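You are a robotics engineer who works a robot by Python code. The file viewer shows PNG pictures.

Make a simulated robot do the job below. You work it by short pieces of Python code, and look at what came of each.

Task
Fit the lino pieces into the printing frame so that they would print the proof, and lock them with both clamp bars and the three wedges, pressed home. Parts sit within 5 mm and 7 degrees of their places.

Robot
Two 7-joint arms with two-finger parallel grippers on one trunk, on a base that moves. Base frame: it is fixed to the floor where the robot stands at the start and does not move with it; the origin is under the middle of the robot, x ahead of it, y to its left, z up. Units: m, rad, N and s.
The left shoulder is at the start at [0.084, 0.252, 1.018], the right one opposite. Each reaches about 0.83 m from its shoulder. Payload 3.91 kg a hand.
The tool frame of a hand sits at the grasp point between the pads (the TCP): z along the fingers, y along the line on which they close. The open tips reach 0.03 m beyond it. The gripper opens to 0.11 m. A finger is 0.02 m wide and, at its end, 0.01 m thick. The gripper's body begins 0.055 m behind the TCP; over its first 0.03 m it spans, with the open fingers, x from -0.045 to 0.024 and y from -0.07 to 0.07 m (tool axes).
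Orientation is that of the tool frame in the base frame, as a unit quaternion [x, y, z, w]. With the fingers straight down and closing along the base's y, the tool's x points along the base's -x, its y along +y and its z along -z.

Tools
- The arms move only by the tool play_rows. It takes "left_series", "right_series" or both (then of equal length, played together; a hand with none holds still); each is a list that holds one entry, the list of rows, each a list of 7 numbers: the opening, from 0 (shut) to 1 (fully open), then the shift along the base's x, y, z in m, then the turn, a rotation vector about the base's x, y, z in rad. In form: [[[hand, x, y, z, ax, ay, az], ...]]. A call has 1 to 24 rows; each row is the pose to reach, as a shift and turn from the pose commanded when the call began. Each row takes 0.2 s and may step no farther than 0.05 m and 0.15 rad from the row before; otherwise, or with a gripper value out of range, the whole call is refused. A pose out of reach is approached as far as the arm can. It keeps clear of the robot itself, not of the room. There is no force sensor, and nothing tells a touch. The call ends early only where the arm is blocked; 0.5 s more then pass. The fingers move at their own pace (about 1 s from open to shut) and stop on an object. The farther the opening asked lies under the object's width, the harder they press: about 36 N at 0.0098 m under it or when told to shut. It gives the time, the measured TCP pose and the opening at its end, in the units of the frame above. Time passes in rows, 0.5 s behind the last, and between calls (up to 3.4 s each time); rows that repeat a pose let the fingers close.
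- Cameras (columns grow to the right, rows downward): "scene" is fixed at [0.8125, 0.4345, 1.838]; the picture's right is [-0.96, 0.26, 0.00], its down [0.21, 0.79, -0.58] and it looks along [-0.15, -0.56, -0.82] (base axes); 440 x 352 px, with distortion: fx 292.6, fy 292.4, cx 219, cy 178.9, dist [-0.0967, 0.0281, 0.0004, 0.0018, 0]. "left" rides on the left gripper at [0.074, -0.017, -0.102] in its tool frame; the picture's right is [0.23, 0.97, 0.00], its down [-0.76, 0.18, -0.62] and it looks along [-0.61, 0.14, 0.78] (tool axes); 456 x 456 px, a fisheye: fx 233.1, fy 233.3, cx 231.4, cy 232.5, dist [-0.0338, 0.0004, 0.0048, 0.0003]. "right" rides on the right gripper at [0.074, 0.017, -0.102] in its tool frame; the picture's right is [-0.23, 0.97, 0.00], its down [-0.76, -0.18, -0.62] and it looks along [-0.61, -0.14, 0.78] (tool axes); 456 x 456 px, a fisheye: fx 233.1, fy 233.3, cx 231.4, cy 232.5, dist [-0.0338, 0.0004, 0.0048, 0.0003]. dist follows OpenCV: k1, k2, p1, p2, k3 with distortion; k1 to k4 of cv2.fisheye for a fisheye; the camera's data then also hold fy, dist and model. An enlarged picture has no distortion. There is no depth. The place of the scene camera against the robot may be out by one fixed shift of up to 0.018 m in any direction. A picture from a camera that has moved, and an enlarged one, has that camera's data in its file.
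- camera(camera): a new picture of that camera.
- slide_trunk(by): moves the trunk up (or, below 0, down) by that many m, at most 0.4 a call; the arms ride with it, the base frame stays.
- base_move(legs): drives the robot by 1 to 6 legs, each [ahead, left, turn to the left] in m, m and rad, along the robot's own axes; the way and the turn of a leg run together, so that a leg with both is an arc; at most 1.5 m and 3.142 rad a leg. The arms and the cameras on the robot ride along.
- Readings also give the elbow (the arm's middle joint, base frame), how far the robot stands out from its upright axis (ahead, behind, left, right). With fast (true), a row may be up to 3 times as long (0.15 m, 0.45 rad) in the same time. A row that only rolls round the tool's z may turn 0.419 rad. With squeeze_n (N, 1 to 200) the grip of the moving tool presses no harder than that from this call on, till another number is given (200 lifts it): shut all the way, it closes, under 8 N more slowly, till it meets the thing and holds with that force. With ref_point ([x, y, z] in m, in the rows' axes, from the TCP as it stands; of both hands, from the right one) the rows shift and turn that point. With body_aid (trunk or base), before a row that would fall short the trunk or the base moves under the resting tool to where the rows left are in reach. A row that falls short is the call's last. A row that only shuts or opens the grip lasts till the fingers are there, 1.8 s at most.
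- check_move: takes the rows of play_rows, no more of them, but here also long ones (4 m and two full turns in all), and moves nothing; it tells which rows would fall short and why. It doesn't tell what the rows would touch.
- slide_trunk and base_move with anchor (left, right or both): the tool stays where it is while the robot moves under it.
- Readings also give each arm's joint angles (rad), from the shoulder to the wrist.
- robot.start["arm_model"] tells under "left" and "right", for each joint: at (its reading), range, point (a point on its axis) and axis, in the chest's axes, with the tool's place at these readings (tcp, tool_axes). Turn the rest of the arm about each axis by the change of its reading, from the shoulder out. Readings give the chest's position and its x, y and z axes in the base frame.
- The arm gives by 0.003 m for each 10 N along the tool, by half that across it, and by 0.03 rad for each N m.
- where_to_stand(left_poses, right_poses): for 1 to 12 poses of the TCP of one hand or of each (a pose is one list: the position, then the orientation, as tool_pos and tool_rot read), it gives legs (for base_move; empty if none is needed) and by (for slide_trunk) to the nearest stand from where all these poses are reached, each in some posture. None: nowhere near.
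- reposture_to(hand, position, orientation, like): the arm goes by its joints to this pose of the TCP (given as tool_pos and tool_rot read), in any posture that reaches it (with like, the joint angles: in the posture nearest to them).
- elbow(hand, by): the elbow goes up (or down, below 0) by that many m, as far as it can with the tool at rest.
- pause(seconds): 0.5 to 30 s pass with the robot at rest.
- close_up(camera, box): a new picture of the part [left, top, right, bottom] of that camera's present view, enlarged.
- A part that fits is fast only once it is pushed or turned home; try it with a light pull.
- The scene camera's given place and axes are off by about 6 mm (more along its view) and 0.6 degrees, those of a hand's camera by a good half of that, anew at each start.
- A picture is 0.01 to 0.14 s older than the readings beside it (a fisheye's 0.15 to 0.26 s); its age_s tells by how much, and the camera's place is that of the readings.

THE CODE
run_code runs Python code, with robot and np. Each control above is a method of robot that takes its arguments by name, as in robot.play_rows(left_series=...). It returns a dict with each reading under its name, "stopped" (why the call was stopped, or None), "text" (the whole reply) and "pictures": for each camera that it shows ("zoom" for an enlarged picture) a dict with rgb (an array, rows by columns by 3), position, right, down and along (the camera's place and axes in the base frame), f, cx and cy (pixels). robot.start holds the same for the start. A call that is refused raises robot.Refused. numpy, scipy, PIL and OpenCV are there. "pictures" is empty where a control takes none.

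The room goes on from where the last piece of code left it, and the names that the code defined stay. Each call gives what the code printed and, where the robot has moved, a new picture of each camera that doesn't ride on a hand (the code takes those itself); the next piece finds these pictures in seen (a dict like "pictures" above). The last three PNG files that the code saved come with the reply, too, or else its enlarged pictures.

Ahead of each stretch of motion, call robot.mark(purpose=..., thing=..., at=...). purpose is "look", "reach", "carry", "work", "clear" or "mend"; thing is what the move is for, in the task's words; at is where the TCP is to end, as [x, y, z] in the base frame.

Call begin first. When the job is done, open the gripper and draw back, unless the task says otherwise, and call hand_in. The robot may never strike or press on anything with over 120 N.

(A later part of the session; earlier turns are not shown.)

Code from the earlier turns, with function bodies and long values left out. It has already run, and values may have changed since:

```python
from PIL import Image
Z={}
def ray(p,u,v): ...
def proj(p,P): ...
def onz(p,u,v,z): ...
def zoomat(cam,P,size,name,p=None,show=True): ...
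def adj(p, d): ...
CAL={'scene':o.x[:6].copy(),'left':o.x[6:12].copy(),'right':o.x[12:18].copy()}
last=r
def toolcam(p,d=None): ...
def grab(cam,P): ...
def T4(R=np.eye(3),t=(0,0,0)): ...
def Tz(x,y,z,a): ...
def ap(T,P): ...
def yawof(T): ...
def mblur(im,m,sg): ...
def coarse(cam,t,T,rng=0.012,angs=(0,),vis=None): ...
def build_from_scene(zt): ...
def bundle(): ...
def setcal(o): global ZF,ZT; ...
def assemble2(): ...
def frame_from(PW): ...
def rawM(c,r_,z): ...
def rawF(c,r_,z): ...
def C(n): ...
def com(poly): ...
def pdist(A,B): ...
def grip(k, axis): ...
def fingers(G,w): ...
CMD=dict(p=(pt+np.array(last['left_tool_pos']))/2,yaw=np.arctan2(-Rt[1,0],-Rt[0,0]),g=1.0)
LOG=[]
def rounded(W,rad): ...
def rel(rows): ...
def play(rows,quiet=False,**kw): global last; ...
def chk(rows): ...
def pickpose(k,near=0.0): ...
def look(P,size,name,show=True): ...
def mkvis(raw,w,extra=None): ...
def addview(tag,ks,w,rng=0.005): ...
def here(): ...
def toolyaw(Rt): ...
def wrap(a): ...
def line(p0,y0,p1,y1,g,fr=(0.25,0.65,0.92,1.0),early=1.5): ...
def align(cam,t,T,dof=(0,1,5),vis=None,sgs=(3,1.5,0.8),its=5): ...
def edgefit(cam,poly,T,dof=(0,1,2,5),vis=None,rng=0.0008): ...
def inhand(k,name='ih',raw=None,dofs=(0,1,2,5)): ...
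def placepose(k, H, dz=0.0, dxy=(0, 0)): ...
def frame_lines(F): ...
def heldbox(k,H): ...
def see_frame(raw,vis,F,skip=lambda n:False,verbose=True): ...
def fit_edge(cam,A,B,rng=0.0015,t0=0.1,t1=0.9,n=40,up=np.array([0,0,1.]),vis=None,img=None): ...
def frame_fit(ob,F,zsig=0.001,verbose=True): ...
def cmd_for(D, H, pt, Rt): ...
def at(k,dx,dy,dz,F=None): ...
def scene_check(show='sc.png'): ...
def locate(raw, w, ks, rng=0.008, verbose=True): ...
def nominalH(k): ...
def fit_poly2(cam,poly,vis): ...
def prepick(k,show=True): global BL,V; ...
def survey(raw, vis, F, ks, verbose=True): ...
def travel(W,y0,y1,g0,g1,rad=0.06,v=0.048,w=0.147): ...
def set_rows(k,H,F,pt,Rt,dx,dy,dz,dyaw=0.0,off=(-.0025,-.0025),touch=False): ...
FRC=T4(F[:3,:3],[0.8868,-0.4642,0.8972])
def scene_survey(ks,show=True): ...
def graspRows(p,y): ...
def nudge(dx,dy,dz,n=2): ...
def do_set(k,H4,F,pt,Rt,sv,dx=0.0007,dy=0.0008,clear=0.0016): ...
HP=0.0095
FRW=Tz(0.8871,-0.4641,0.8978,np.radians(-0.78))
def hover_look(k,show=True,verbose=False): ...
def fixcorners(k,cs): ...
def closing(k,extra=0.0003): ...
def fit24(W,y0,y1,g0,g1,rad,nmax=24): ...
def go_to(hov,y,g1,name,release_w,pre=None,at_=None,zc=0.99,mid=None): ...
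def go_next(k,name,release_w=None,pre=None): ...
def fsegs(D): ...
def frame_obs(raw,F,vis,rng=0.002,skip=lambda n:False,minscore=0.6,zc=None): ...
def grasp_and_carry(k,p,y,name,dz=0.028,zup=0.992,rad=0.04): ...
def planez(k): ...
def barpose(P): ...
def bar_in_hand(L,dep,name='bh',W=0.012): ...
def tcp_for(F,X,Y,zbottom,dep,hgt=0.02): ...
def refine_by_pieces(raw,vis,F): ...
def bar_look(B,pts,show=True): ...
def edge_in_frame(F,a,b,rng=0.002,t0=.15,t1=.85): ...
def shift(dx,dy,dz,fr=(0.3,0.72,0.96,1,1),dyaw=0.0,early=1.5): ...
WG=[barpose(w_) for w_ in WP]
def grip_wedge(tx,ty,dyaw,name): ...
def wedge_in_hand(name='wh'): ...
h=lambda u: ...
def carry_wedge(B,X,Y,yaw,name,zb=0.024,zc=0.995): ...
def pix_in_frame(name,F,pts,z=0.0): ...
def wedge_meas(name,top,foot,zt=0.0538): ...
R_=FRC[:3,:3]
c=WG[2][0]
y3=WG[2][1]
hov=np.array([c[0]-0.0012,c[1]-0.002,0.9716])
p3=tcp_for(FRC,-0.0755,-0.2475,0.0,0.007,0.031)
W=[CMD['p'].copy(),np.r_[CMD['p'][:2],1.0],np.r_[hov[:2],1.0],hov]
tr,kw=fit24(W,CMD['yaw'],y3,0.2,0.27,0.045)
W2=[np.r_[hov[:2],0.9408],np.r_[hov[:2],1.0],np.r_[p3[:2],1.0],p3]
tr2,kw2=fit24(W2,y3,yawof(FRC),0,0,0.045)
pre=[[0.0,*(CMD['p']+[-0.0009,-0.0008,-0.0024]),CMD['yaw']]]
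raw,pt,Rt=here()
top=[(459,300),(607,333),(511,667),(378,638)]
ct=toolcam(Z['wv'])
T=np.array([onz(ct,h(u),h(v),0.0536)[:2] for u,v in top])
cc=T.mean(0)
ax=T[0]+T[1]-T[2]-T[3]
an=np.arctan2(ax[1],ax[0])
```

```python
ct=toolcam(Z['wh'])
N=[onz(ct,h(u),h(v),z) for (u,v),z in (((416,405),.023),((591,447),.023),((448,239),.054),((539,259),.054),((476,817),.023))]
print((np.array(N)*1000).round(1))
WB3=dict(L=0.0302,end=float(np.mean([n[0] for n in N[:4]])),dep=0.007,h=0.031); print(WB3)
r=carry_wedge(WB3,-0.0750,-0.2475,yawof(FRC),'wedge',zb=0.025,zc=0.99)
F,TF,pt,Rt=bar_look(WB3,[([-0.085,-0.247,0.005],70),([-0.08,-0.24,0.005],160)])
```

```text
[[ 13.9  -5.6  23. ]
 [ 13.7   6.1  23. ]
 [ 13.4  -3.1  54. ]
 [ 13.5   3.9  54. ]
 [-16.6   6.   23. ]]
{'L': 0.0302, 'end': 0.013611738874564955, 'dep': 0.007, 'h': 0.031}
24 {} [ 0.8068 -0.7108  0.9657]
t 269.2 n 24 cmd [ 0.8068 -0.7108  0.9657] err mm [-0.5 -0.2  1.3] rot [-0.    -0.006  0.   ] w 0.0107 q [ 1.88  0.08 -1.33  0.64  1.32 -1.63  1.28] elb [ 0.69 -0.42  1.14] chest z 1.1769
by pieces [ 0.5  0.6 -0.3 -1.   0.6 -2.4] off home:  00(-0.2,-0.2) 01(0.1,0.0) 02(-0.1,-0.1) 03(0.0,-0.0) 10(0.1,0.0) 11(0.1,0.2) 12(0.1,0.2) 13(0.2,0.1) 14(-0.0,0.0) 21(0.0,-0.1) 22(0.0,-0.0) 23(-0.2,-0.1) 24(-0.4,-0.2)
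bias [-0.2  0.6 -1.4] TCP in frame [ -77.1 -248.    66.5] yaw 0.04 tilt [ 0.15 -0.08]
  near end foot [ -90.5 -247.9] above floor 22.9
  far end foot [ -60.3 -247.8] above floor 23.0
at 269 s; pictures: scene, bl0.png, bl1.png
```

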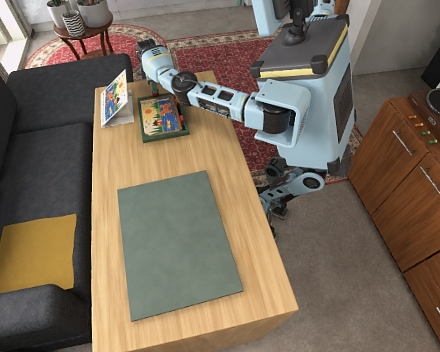

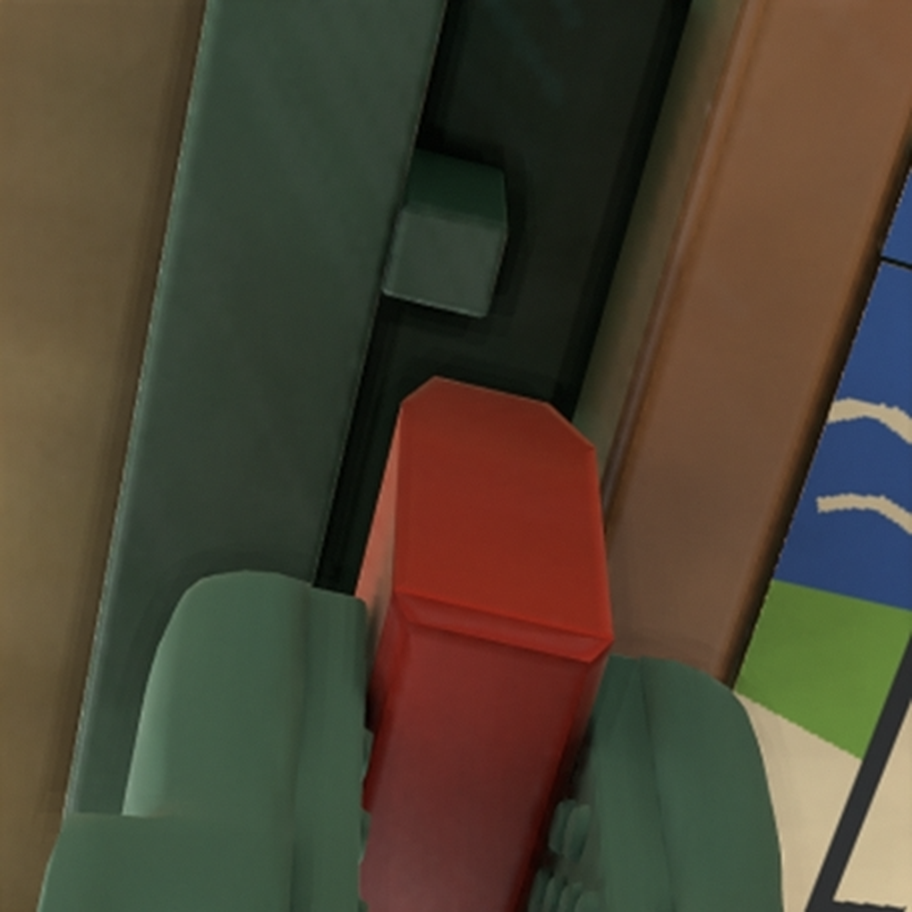

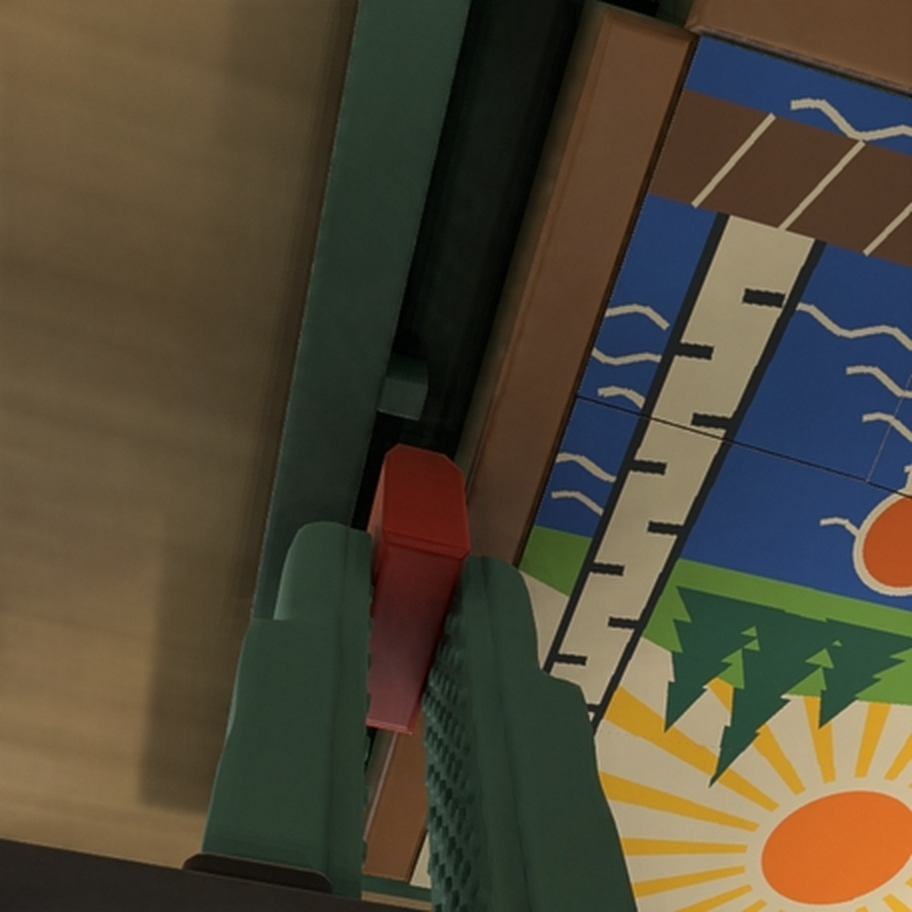

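```python
print(pix_in_frame('bl0',F,[(405,204),(508,229),(486,318),(382,291),(447,0),(313,585)],0))
print('wedge foot', pix_in_frame('bl0',F,[(435,376),(547,402)],0.0124))
print('bar back', pix_in_frame('bl0',F,[(692,0),(572,418)],-0.0105))
```

```text
[[ -96.  -254.4    0. ]
 [ -96.  -247.7    0. ]
 [ -90.2 -247.7    0. ]
 [ -90.3 -254.5    0. ]
 [-108.2 -254.7    0. ]
 [ -69.7 -254.6    0. ]]
wedge foot [[ -90.4 -251.1   12.4]
 [ -90.4 -244.1   12.4]]
bar back [[-109.2 -238.9  -10.5]
 [ -81.1 -238.9  -10.5]]
at 269 s; pictures: none, as the robot has not moved
```

```python
robot.mark(purpose='carry',thing='wedge',at=(CMD['p']+[0.0016,0,-0.023]).tolist())
r=play(shift(0.0017,0.0,-0.0103))
F,TF,pt,Rt=bar_look(WB3,[([-0.087,-0.247,0.002],60)])
```

```text
t 270.3 n 5 cmd [ 0.8085 -0.7108  0.9554] err mm [-0.2  0.4  1.7] rot [-0.    -0.006  0.   ] w 0.0107 q [ 1.87  0.07 -1.33  0.62  1.31 -1.61  1.27] elb [ 0.69 -0.43  1.14] chest z 1.1768
by pieces [-0.2 -0.5  0.5 -0.7  0.4 -2.7] off home:  00(-0.2,-0.1) 01(0.1,0.0) 02(-0.1,-0.1) 03(0.1,-0.0) 10(0.1,-0.0) 11(0.0,0.1) 12(0.1,0.1) 13(0.2,0.0) 14(-0.1,-0.0) 21(0.0,0.0) 22(0.0,-0.0) 23(-0.2,-0.1) 24(-0.4,-0.1)
bias [-0.6 -0.2  0. ] TCP in frame [ -75.  -247.8   56.9] yaw 0.04 tilt [ 0.15 -0.13]
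  near end foot [ -88.4 -247.7] above floor 13.4
  far end foot [ -58.2 -247.7] above floor 13.4
at 270 s; pictures: scene, bl0.png
```

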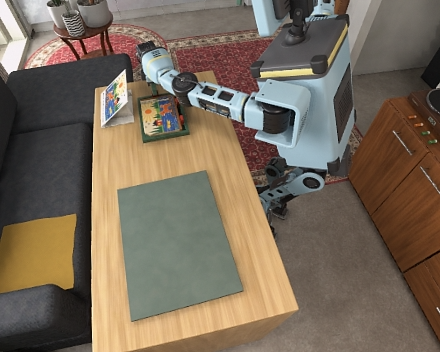

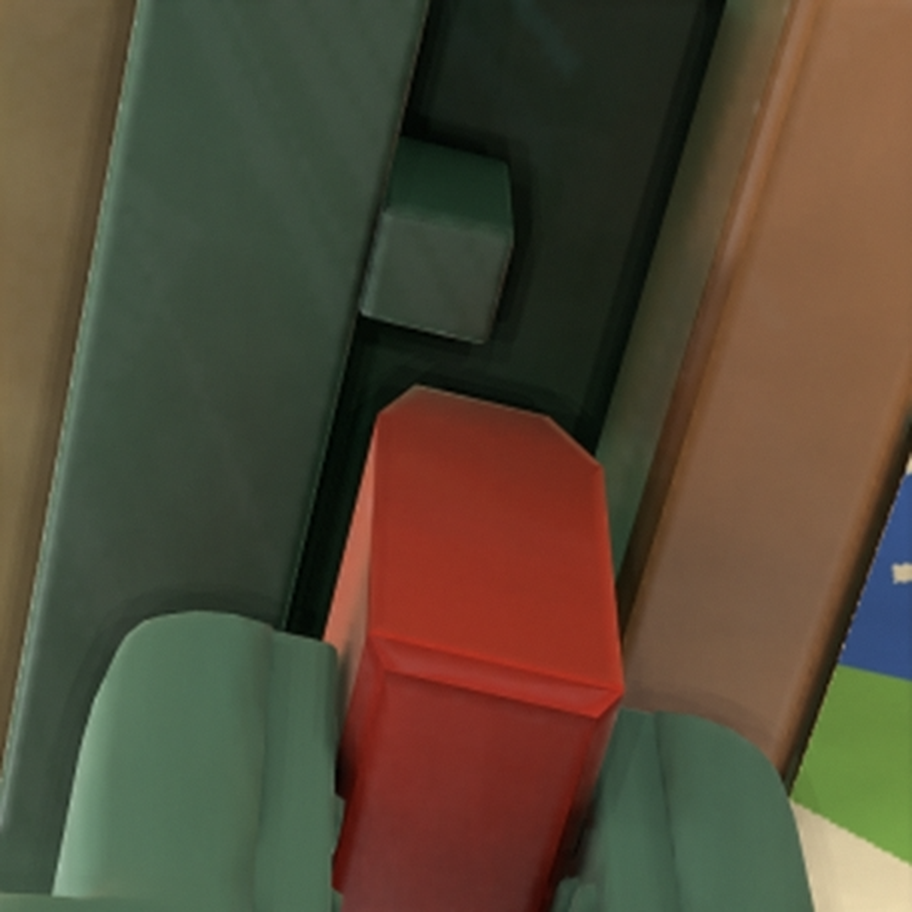

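```python
p0=CMD['p'].copy()
rows=[[0.0,*(p0+R_@np.array([-0.0006,-0.0002,-dz])),CMD['yaw']] for dz in (0.0015,0.0045,0.009,0.013,0.0165,0.0183,0.0183)]
robot.mark(purpose='work',thing='wedge',at=(p0-[0,0,0.0127]).tolist())
r=play(rows)
F,TF,pt,Rt=bar_look(WB3,[([-0.084,-0.247,0.002],70)])
```

```text
t 271.9 n 7 cmd [ 0.8079 -0.711   0.9371] err mm [-0.  -0.2  5.8] rot [-0.008 -0.006  0.   ] w 0.0106 q [ 1.85  0.07 -1.32  0.61  1.3  -1.59  1.26] elb [ 0.69 -0.43  1.13] chest z 1.1782
by pieces [ 0.3 -0.8 -0.  -2.1  0.9 -0.5] off home:  00(-0.3,-0.2) 01(0.1,0.0) 02(-0.1,-0.1) 03(0.1,0.0) 10(0.1,-0.0) 11(0.1,0.1) 12(0.1,0.1) 13(0.2,0.1) 14(-0.1,-0.0) 21(0.1,0.0) 22(0.0,-0.0) 23(-0.2,-0.1) 24(-0.4,-0.1)
bias [ 0.8 -1.2  4.6] TCP in frame [ -75.1 -248.5   43.3] yaw 0.00 tilt [ 0.26 -0.52]
  near end foot [ -88.5 -248.8] above floor -0.2
  far end foot [ -58.3 -248.8] above floor -0.1
at 272 s; pictures: scene, bl0.png
```

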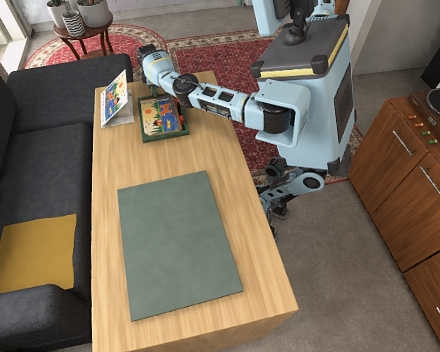

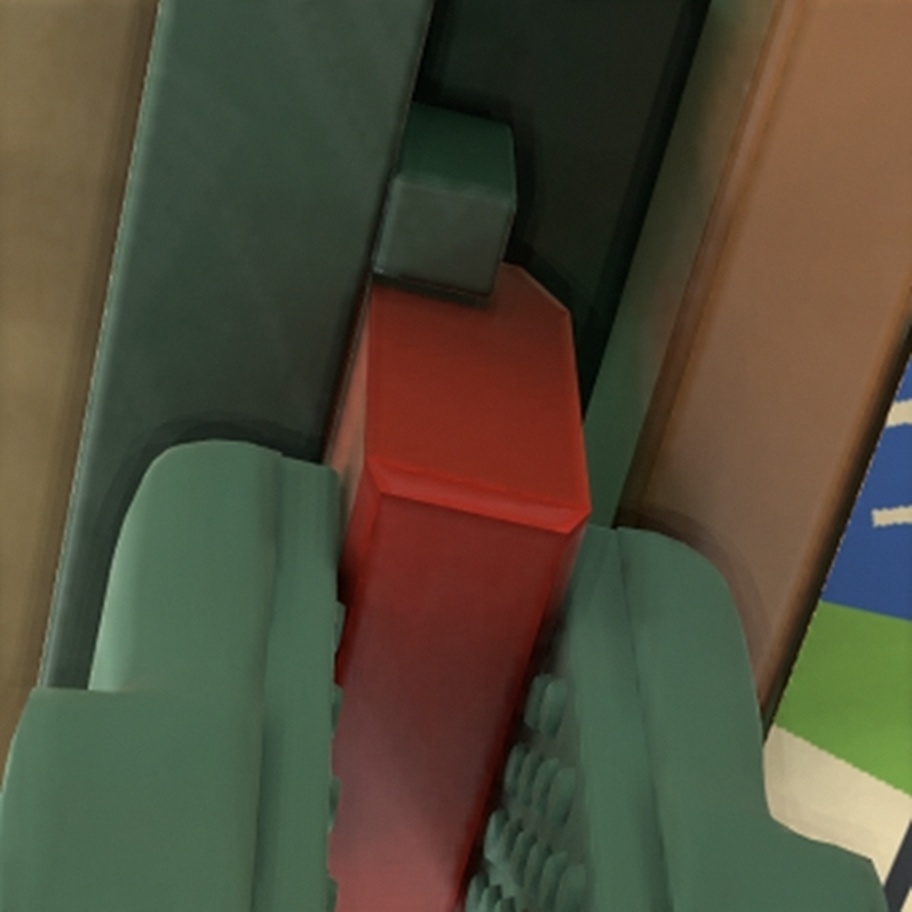

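```python
r=play(shift(0,0,0.0081,fr=(0.4,0.8,1,1)))
F,TF,pt,Rt=bar_look(WB3,[([-0.084,-0.247,0.002],70)])
```

```text
t 272.7 n 4 cmd [ 0.8079 -0.711   0.9452] err mm [-0.  -0.2 -2.3] rot [-0.006 -0.006  0.   ] w 0.0106 q [ 1.85  0.07 -1.32  0.63  1.3  -1.59  1.27] elb [ 0.69 -0.42  1.13] chest z 1.1774
by pieces [-0.1 -0.1  1.4  0.5  0.7 -0.5] off home:  00(-0.2,-0.1) 01(0.0,-0.1) 02(-0.0,0.0) 03(-0.0,-0.1) 10(0.1,0.1) 11(0.1,0.1) 12(0.1,0.1) 13(0.2,0.1) 14(-0.1,-0.0) 21(0.1,0.0) 22(0.1,-0.0) 23(-0.2,-0.1) 24(-0.4,-0.1)
bias [ 0.6 -0.6 -3. ] TCP in frame [ -75.  -248.4   43.1] yaw 0.06 tilt [ 0.28 -0.37]
  near end foot [ -88.3 -248.6] above floor -0.5
  far end foot [ -58.1 -248.5] above floor -0.4
at 273 s; pictures: scene, bl0.png
```

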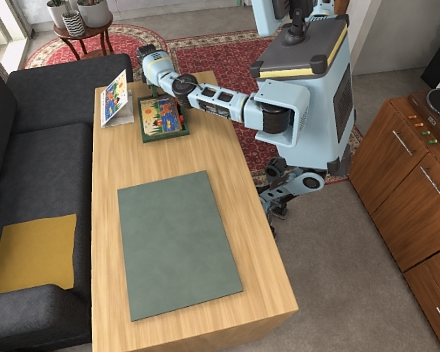

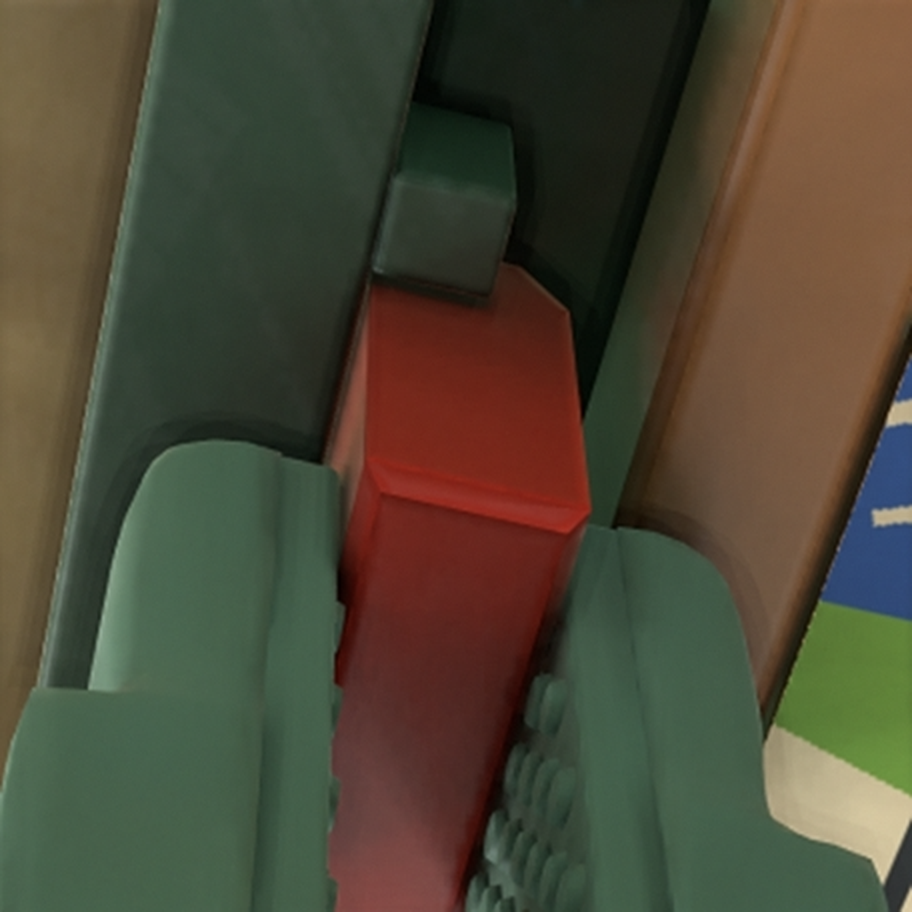

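```python
FA=F.copy(); qa=zoomat('left',ap(F,[-0.148,-0.228,HP]),76,'endsA',p=RAW)
p0=CMD['p']+[0,0,-0.0024]; yw=CMD['yaw']; g0=(0.0108+0.009)/0.11
pre=[[0.0,*p0,yw],[g0,*p0,yw]]
end=np.array([0.635,-0.56,1.08])
tr,kw=fit24([p0,np.r_[p0[:2],1.02],end],yw,yw,g0,1.0,0.045); print(len(tr),kw,[round(t[0],2) for t in tr],[round(t[3],3) for t in tr])
assert chk(tr)
robot.mark(purpose='clear',thing='wedge',at=end.tolist())
r=play(pre+tr,**kw)
raw,pt,Rt=here(); vis=mkvis(raw,last['left_grip_width']); FB,sv=refine_by_pieces(raw,vis,FRW); RAW,VIS=raw,vis
qb=zoomat('left',ap(FB,[-0.148,-0.228,HP]),50,'endsB',p=raw)
qc=zoomat('left',ap(FB,[-0.09,-0.125,HP]),230,'allB',p=raw)
```

```text
11 {} [np.float64(0.18), np.float64(0.19), np.float64(0.39), np.float64(0.75), 1.0, 1.0, 1.0, 1.0, 1.0, 1.0, 1.0] [np.float64(0.956), np.float64(0.988), np.float64(1.023), np.float64(1.037), np.float64(1.048), np.float64(1.058), np.float64(1.069), np.float64(1.076), np.float64(1.079), np.float64(1.08), np.float64(1.08)]
t 276.0 n 13 cmd [ 0.635 -0.56   1.08 ] err mm [0.  1.6 1.5] rot [-0.002 -0.002 -0.002] w 0.11 q [ 2.07  0.55 -1.38  1.9   1.73 -1.77  2.12] elb [ 0.77 -0.29  1.21] chest z 1.1788
by pieces [ 1.2 -0.   0.8  0.2  0.  -0.3] off home:  10(-0.1,-0.1) 11(0.1,0.2) 12(-0.1,-0.0) 13(0.1,-0.0) 14(-0.1,-0.0) 20(-0.0,-0.1) 21(0.1,0.0) 22(0.1,0.0) 23(-0.1,-0.0) 24(-0.4,-0.1)
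at 276 s; pictures: scene, endsA.png, endsB.png, allB.png
```

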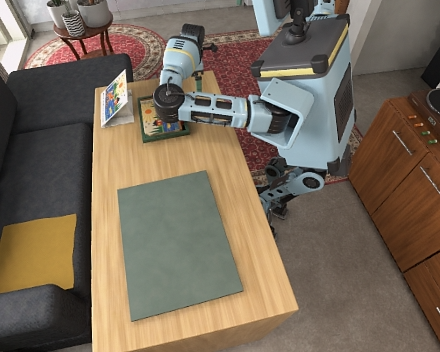

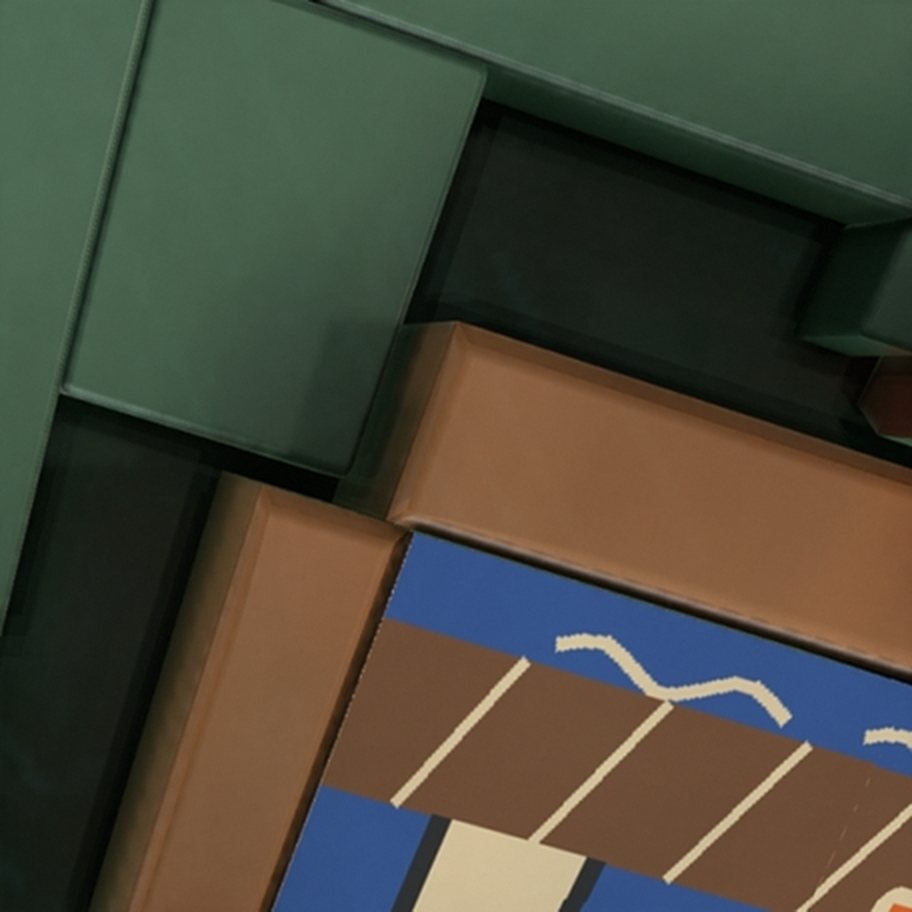

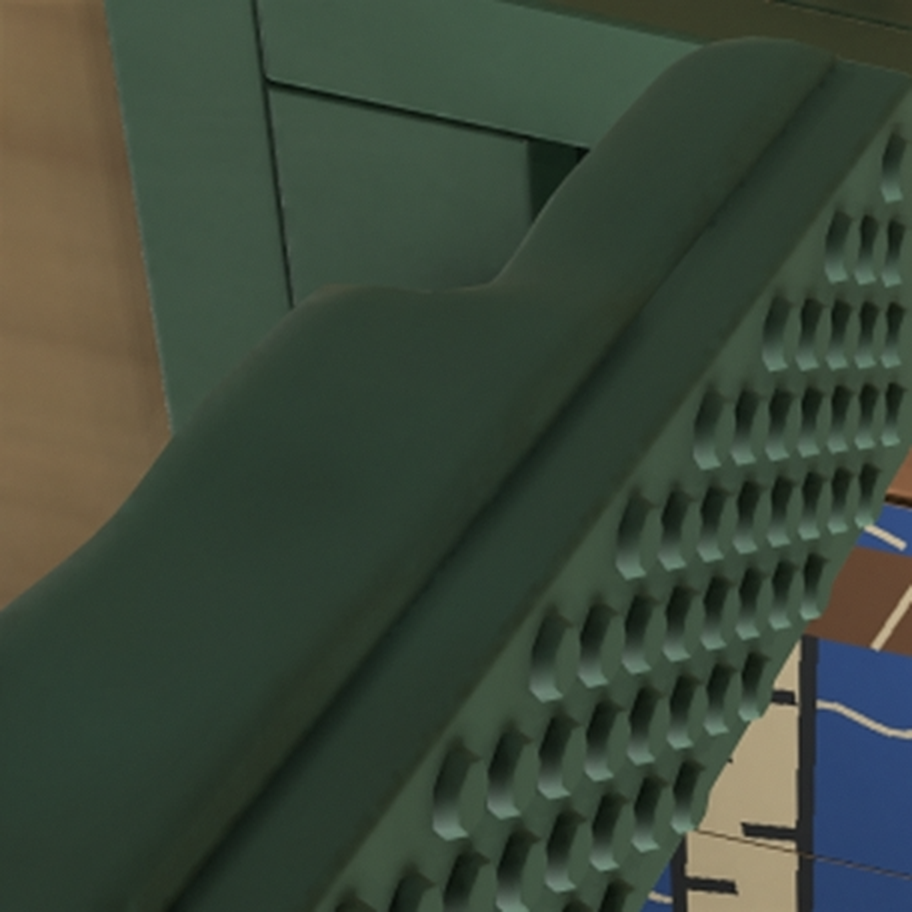

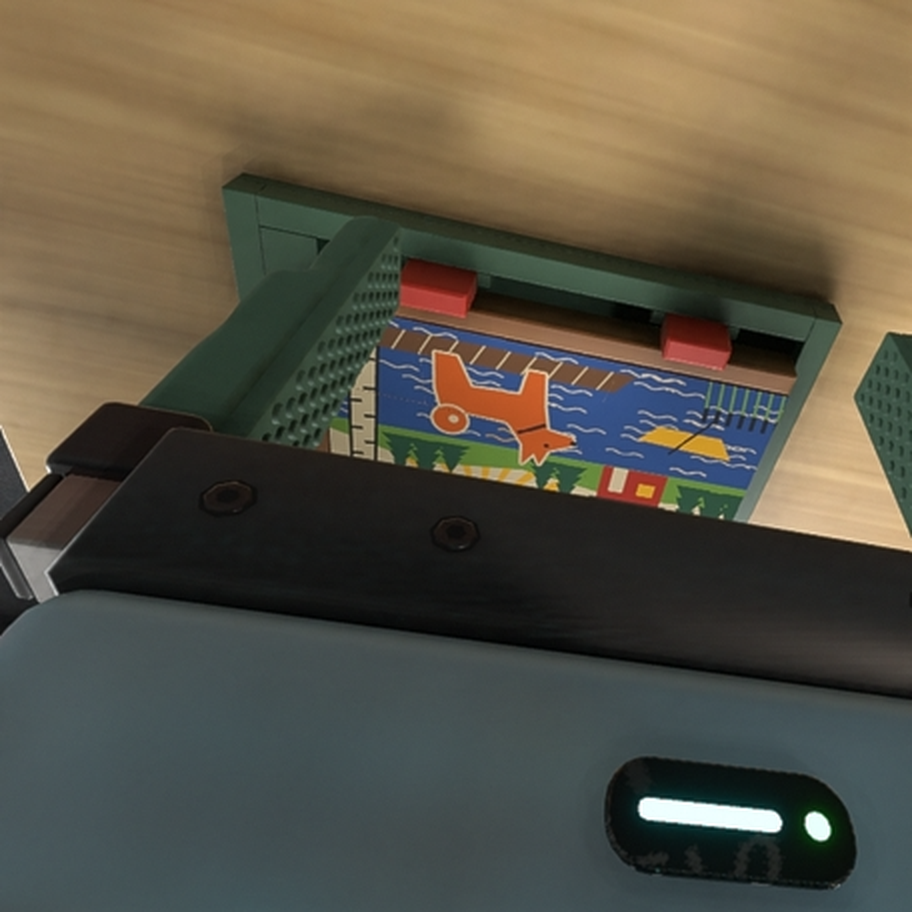

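```python
pr=robot.camera(camera='right')['pictures']['right']
print(proj(pr,ap(FRW,[-0.09,-0.125,HP])), pr['position'])
Image.fromarray(np.asarray(pr['rgb']).astype(np.uint8)).resize((912,912)).save('r.png')
qd=zoomat('left',ap(FB,[-0.148,-0.02,HP]),50,'endsB',p=raw)
zs=zoomat('scene',ap(FRW,[-0.09,-0.13,0.0]),74,'scz')
```

```text
[415.43431556 158.11140023] [ 0.3077 -0.7644  1.3883]
at 276 s; pictures: r.png, endsB.png, scz.png
```

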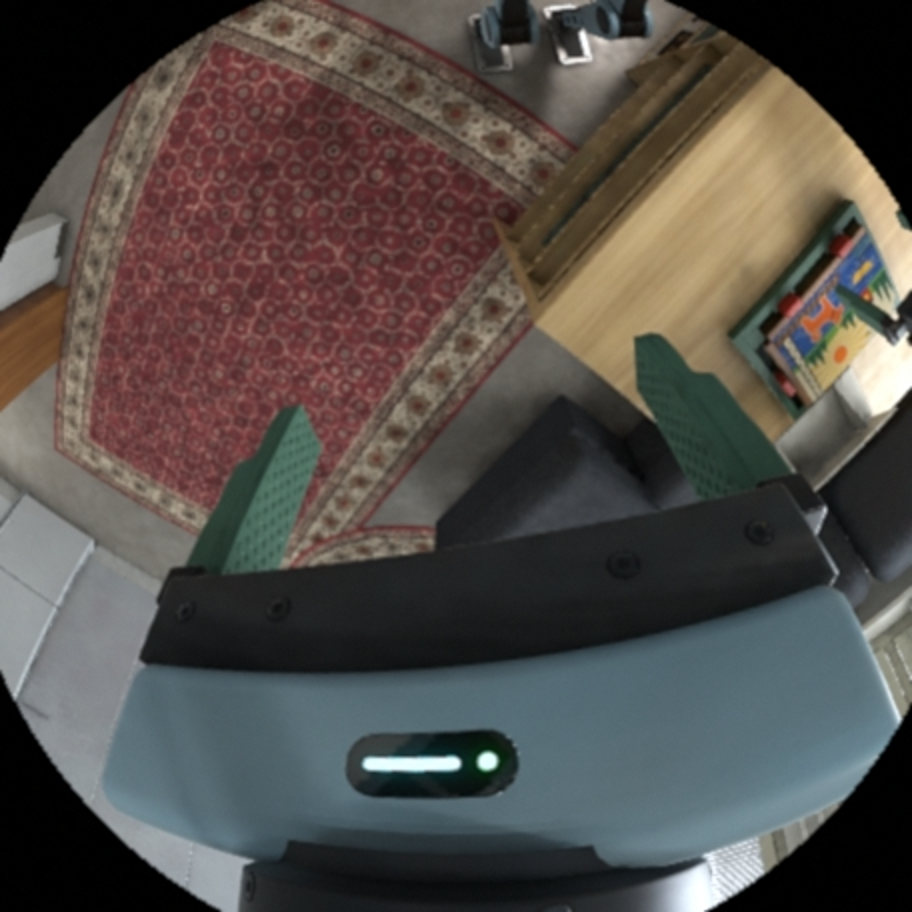

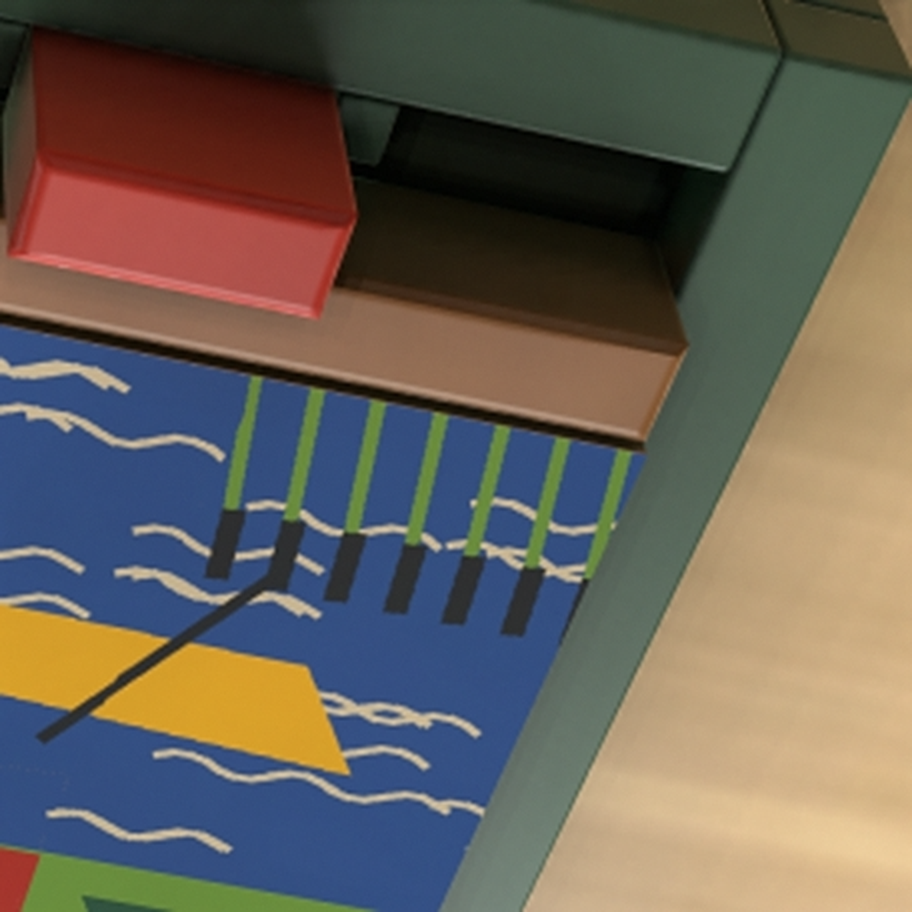

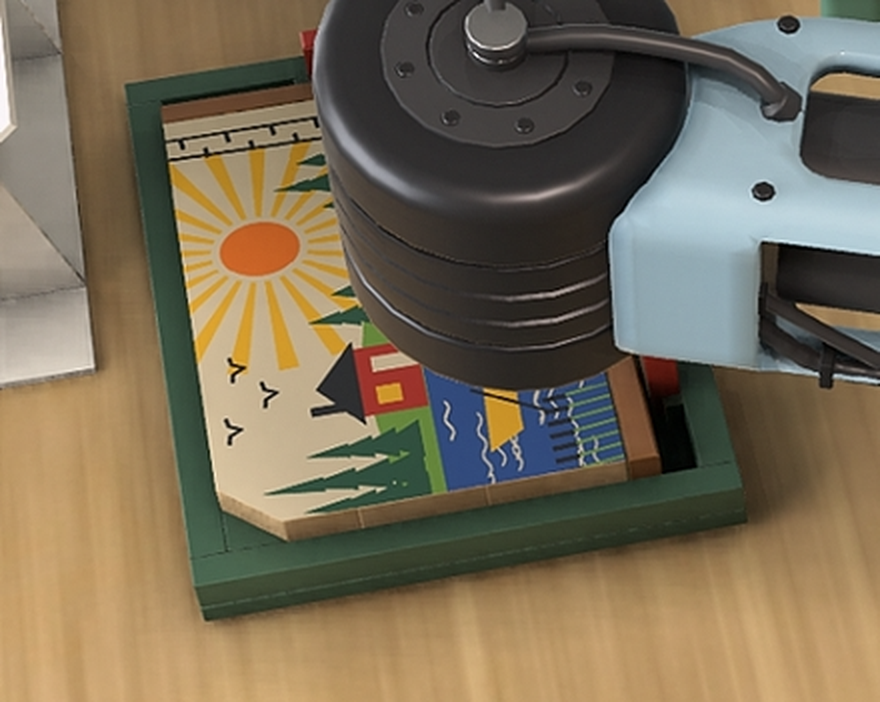

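```python
cam=adj(Z['endsB'],CAL['left']); Fi=np.linalg.inv(FB)
def onX(cam,Fi,u,v,X):
    o,d=ray(cam,h(u),h(v)); o=ap(Fi,o); d=Fi[:3,:3]@d; return ((o+d*(X-o[0])/d[0])*1000).round(1)
print('long bar bottom back',onX(cam,Fi,654,240,-0.1603),onX(cam,Fi,360,180,-0.1603))
print('long bar top back',onX(cam,Fi,689,346,-0.1603))
print('wedge top back',onX(cam,Fi,357,216,-0.1742),onX(cam,Fi,40,152,-0.1742))
pr=robot.camera(camera='right')['pictures']['right']
q=zoomat('right',ap(FRW,[-0.085,-0.15,0]),110,'rz',p=pr)
q=zoomat('right',ap(FRW,[-0.085,-0.24,0]),50,'rz2',p=pr)
q=zoomat('scene',[0.96,-0.58,0.95],70,'proofz')
```

```text
long bar bottom back [-160.3    0.3  -10.7] [-160.3  -31.4  -10.3]
long bar top back [-160.3    0.5    8.7]
wedge top back [-174.2  -39.6   21.7] [-174.2  -69.4   22.2]
at 276 s; pictures: rz.png, rz2.png, proofz.png
```

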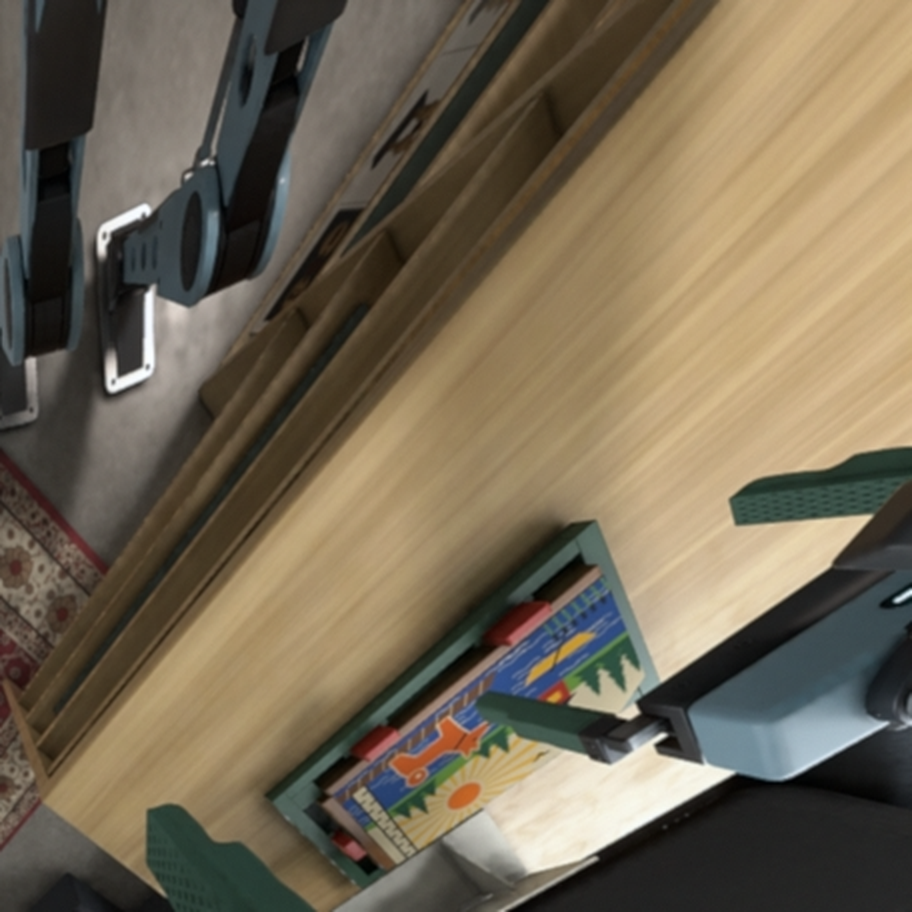

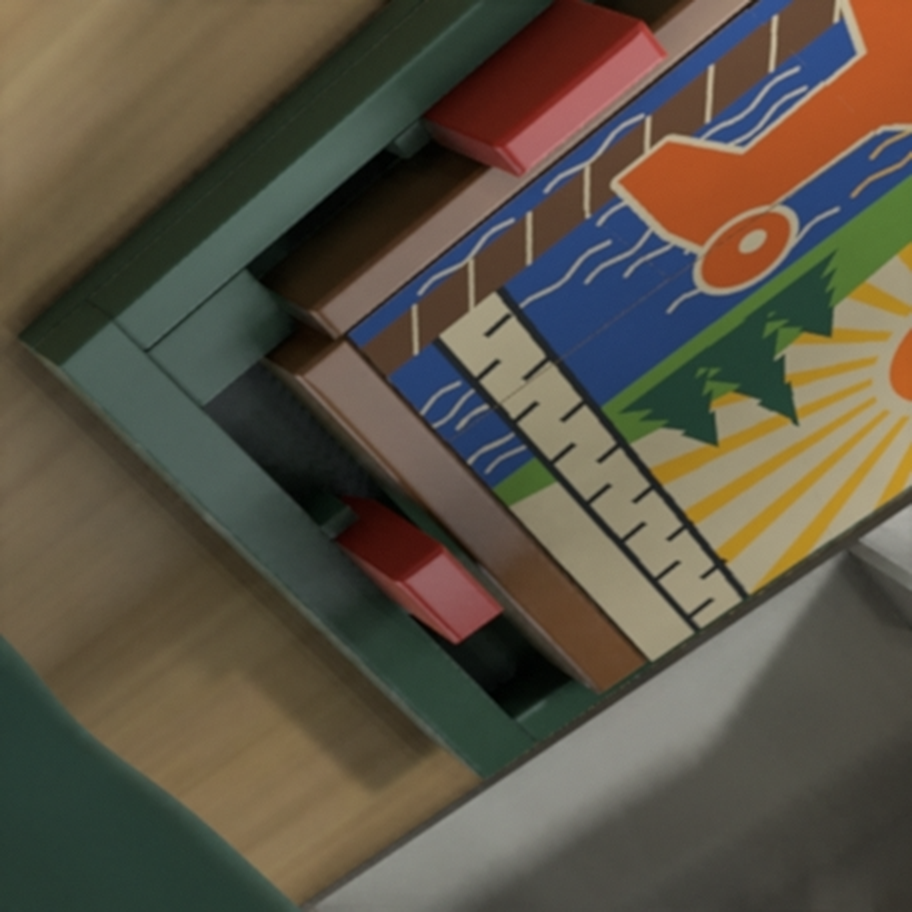

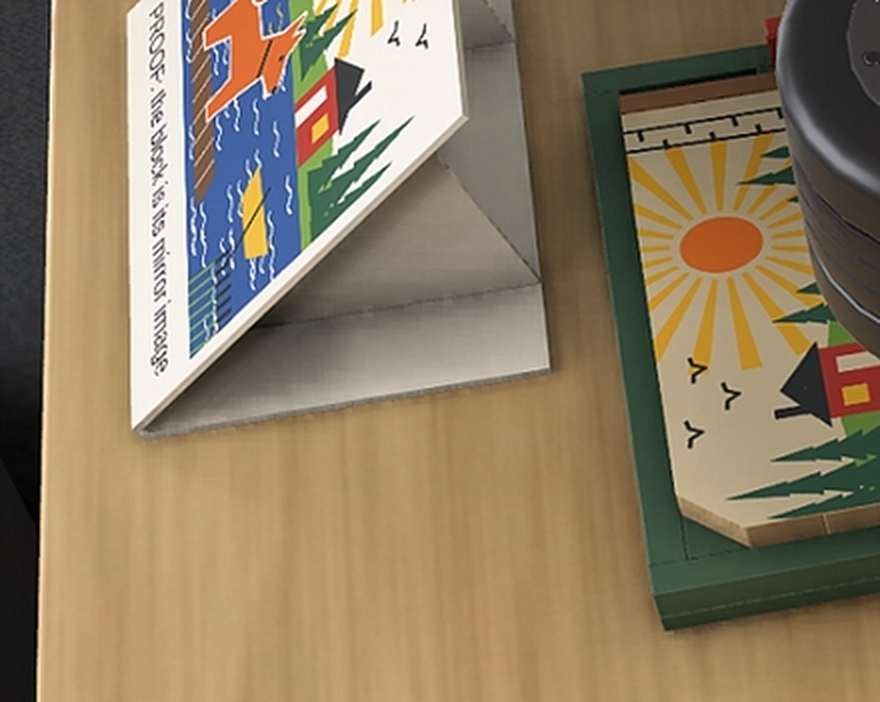

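Request:
hand_in()

```text
Handed in.
```

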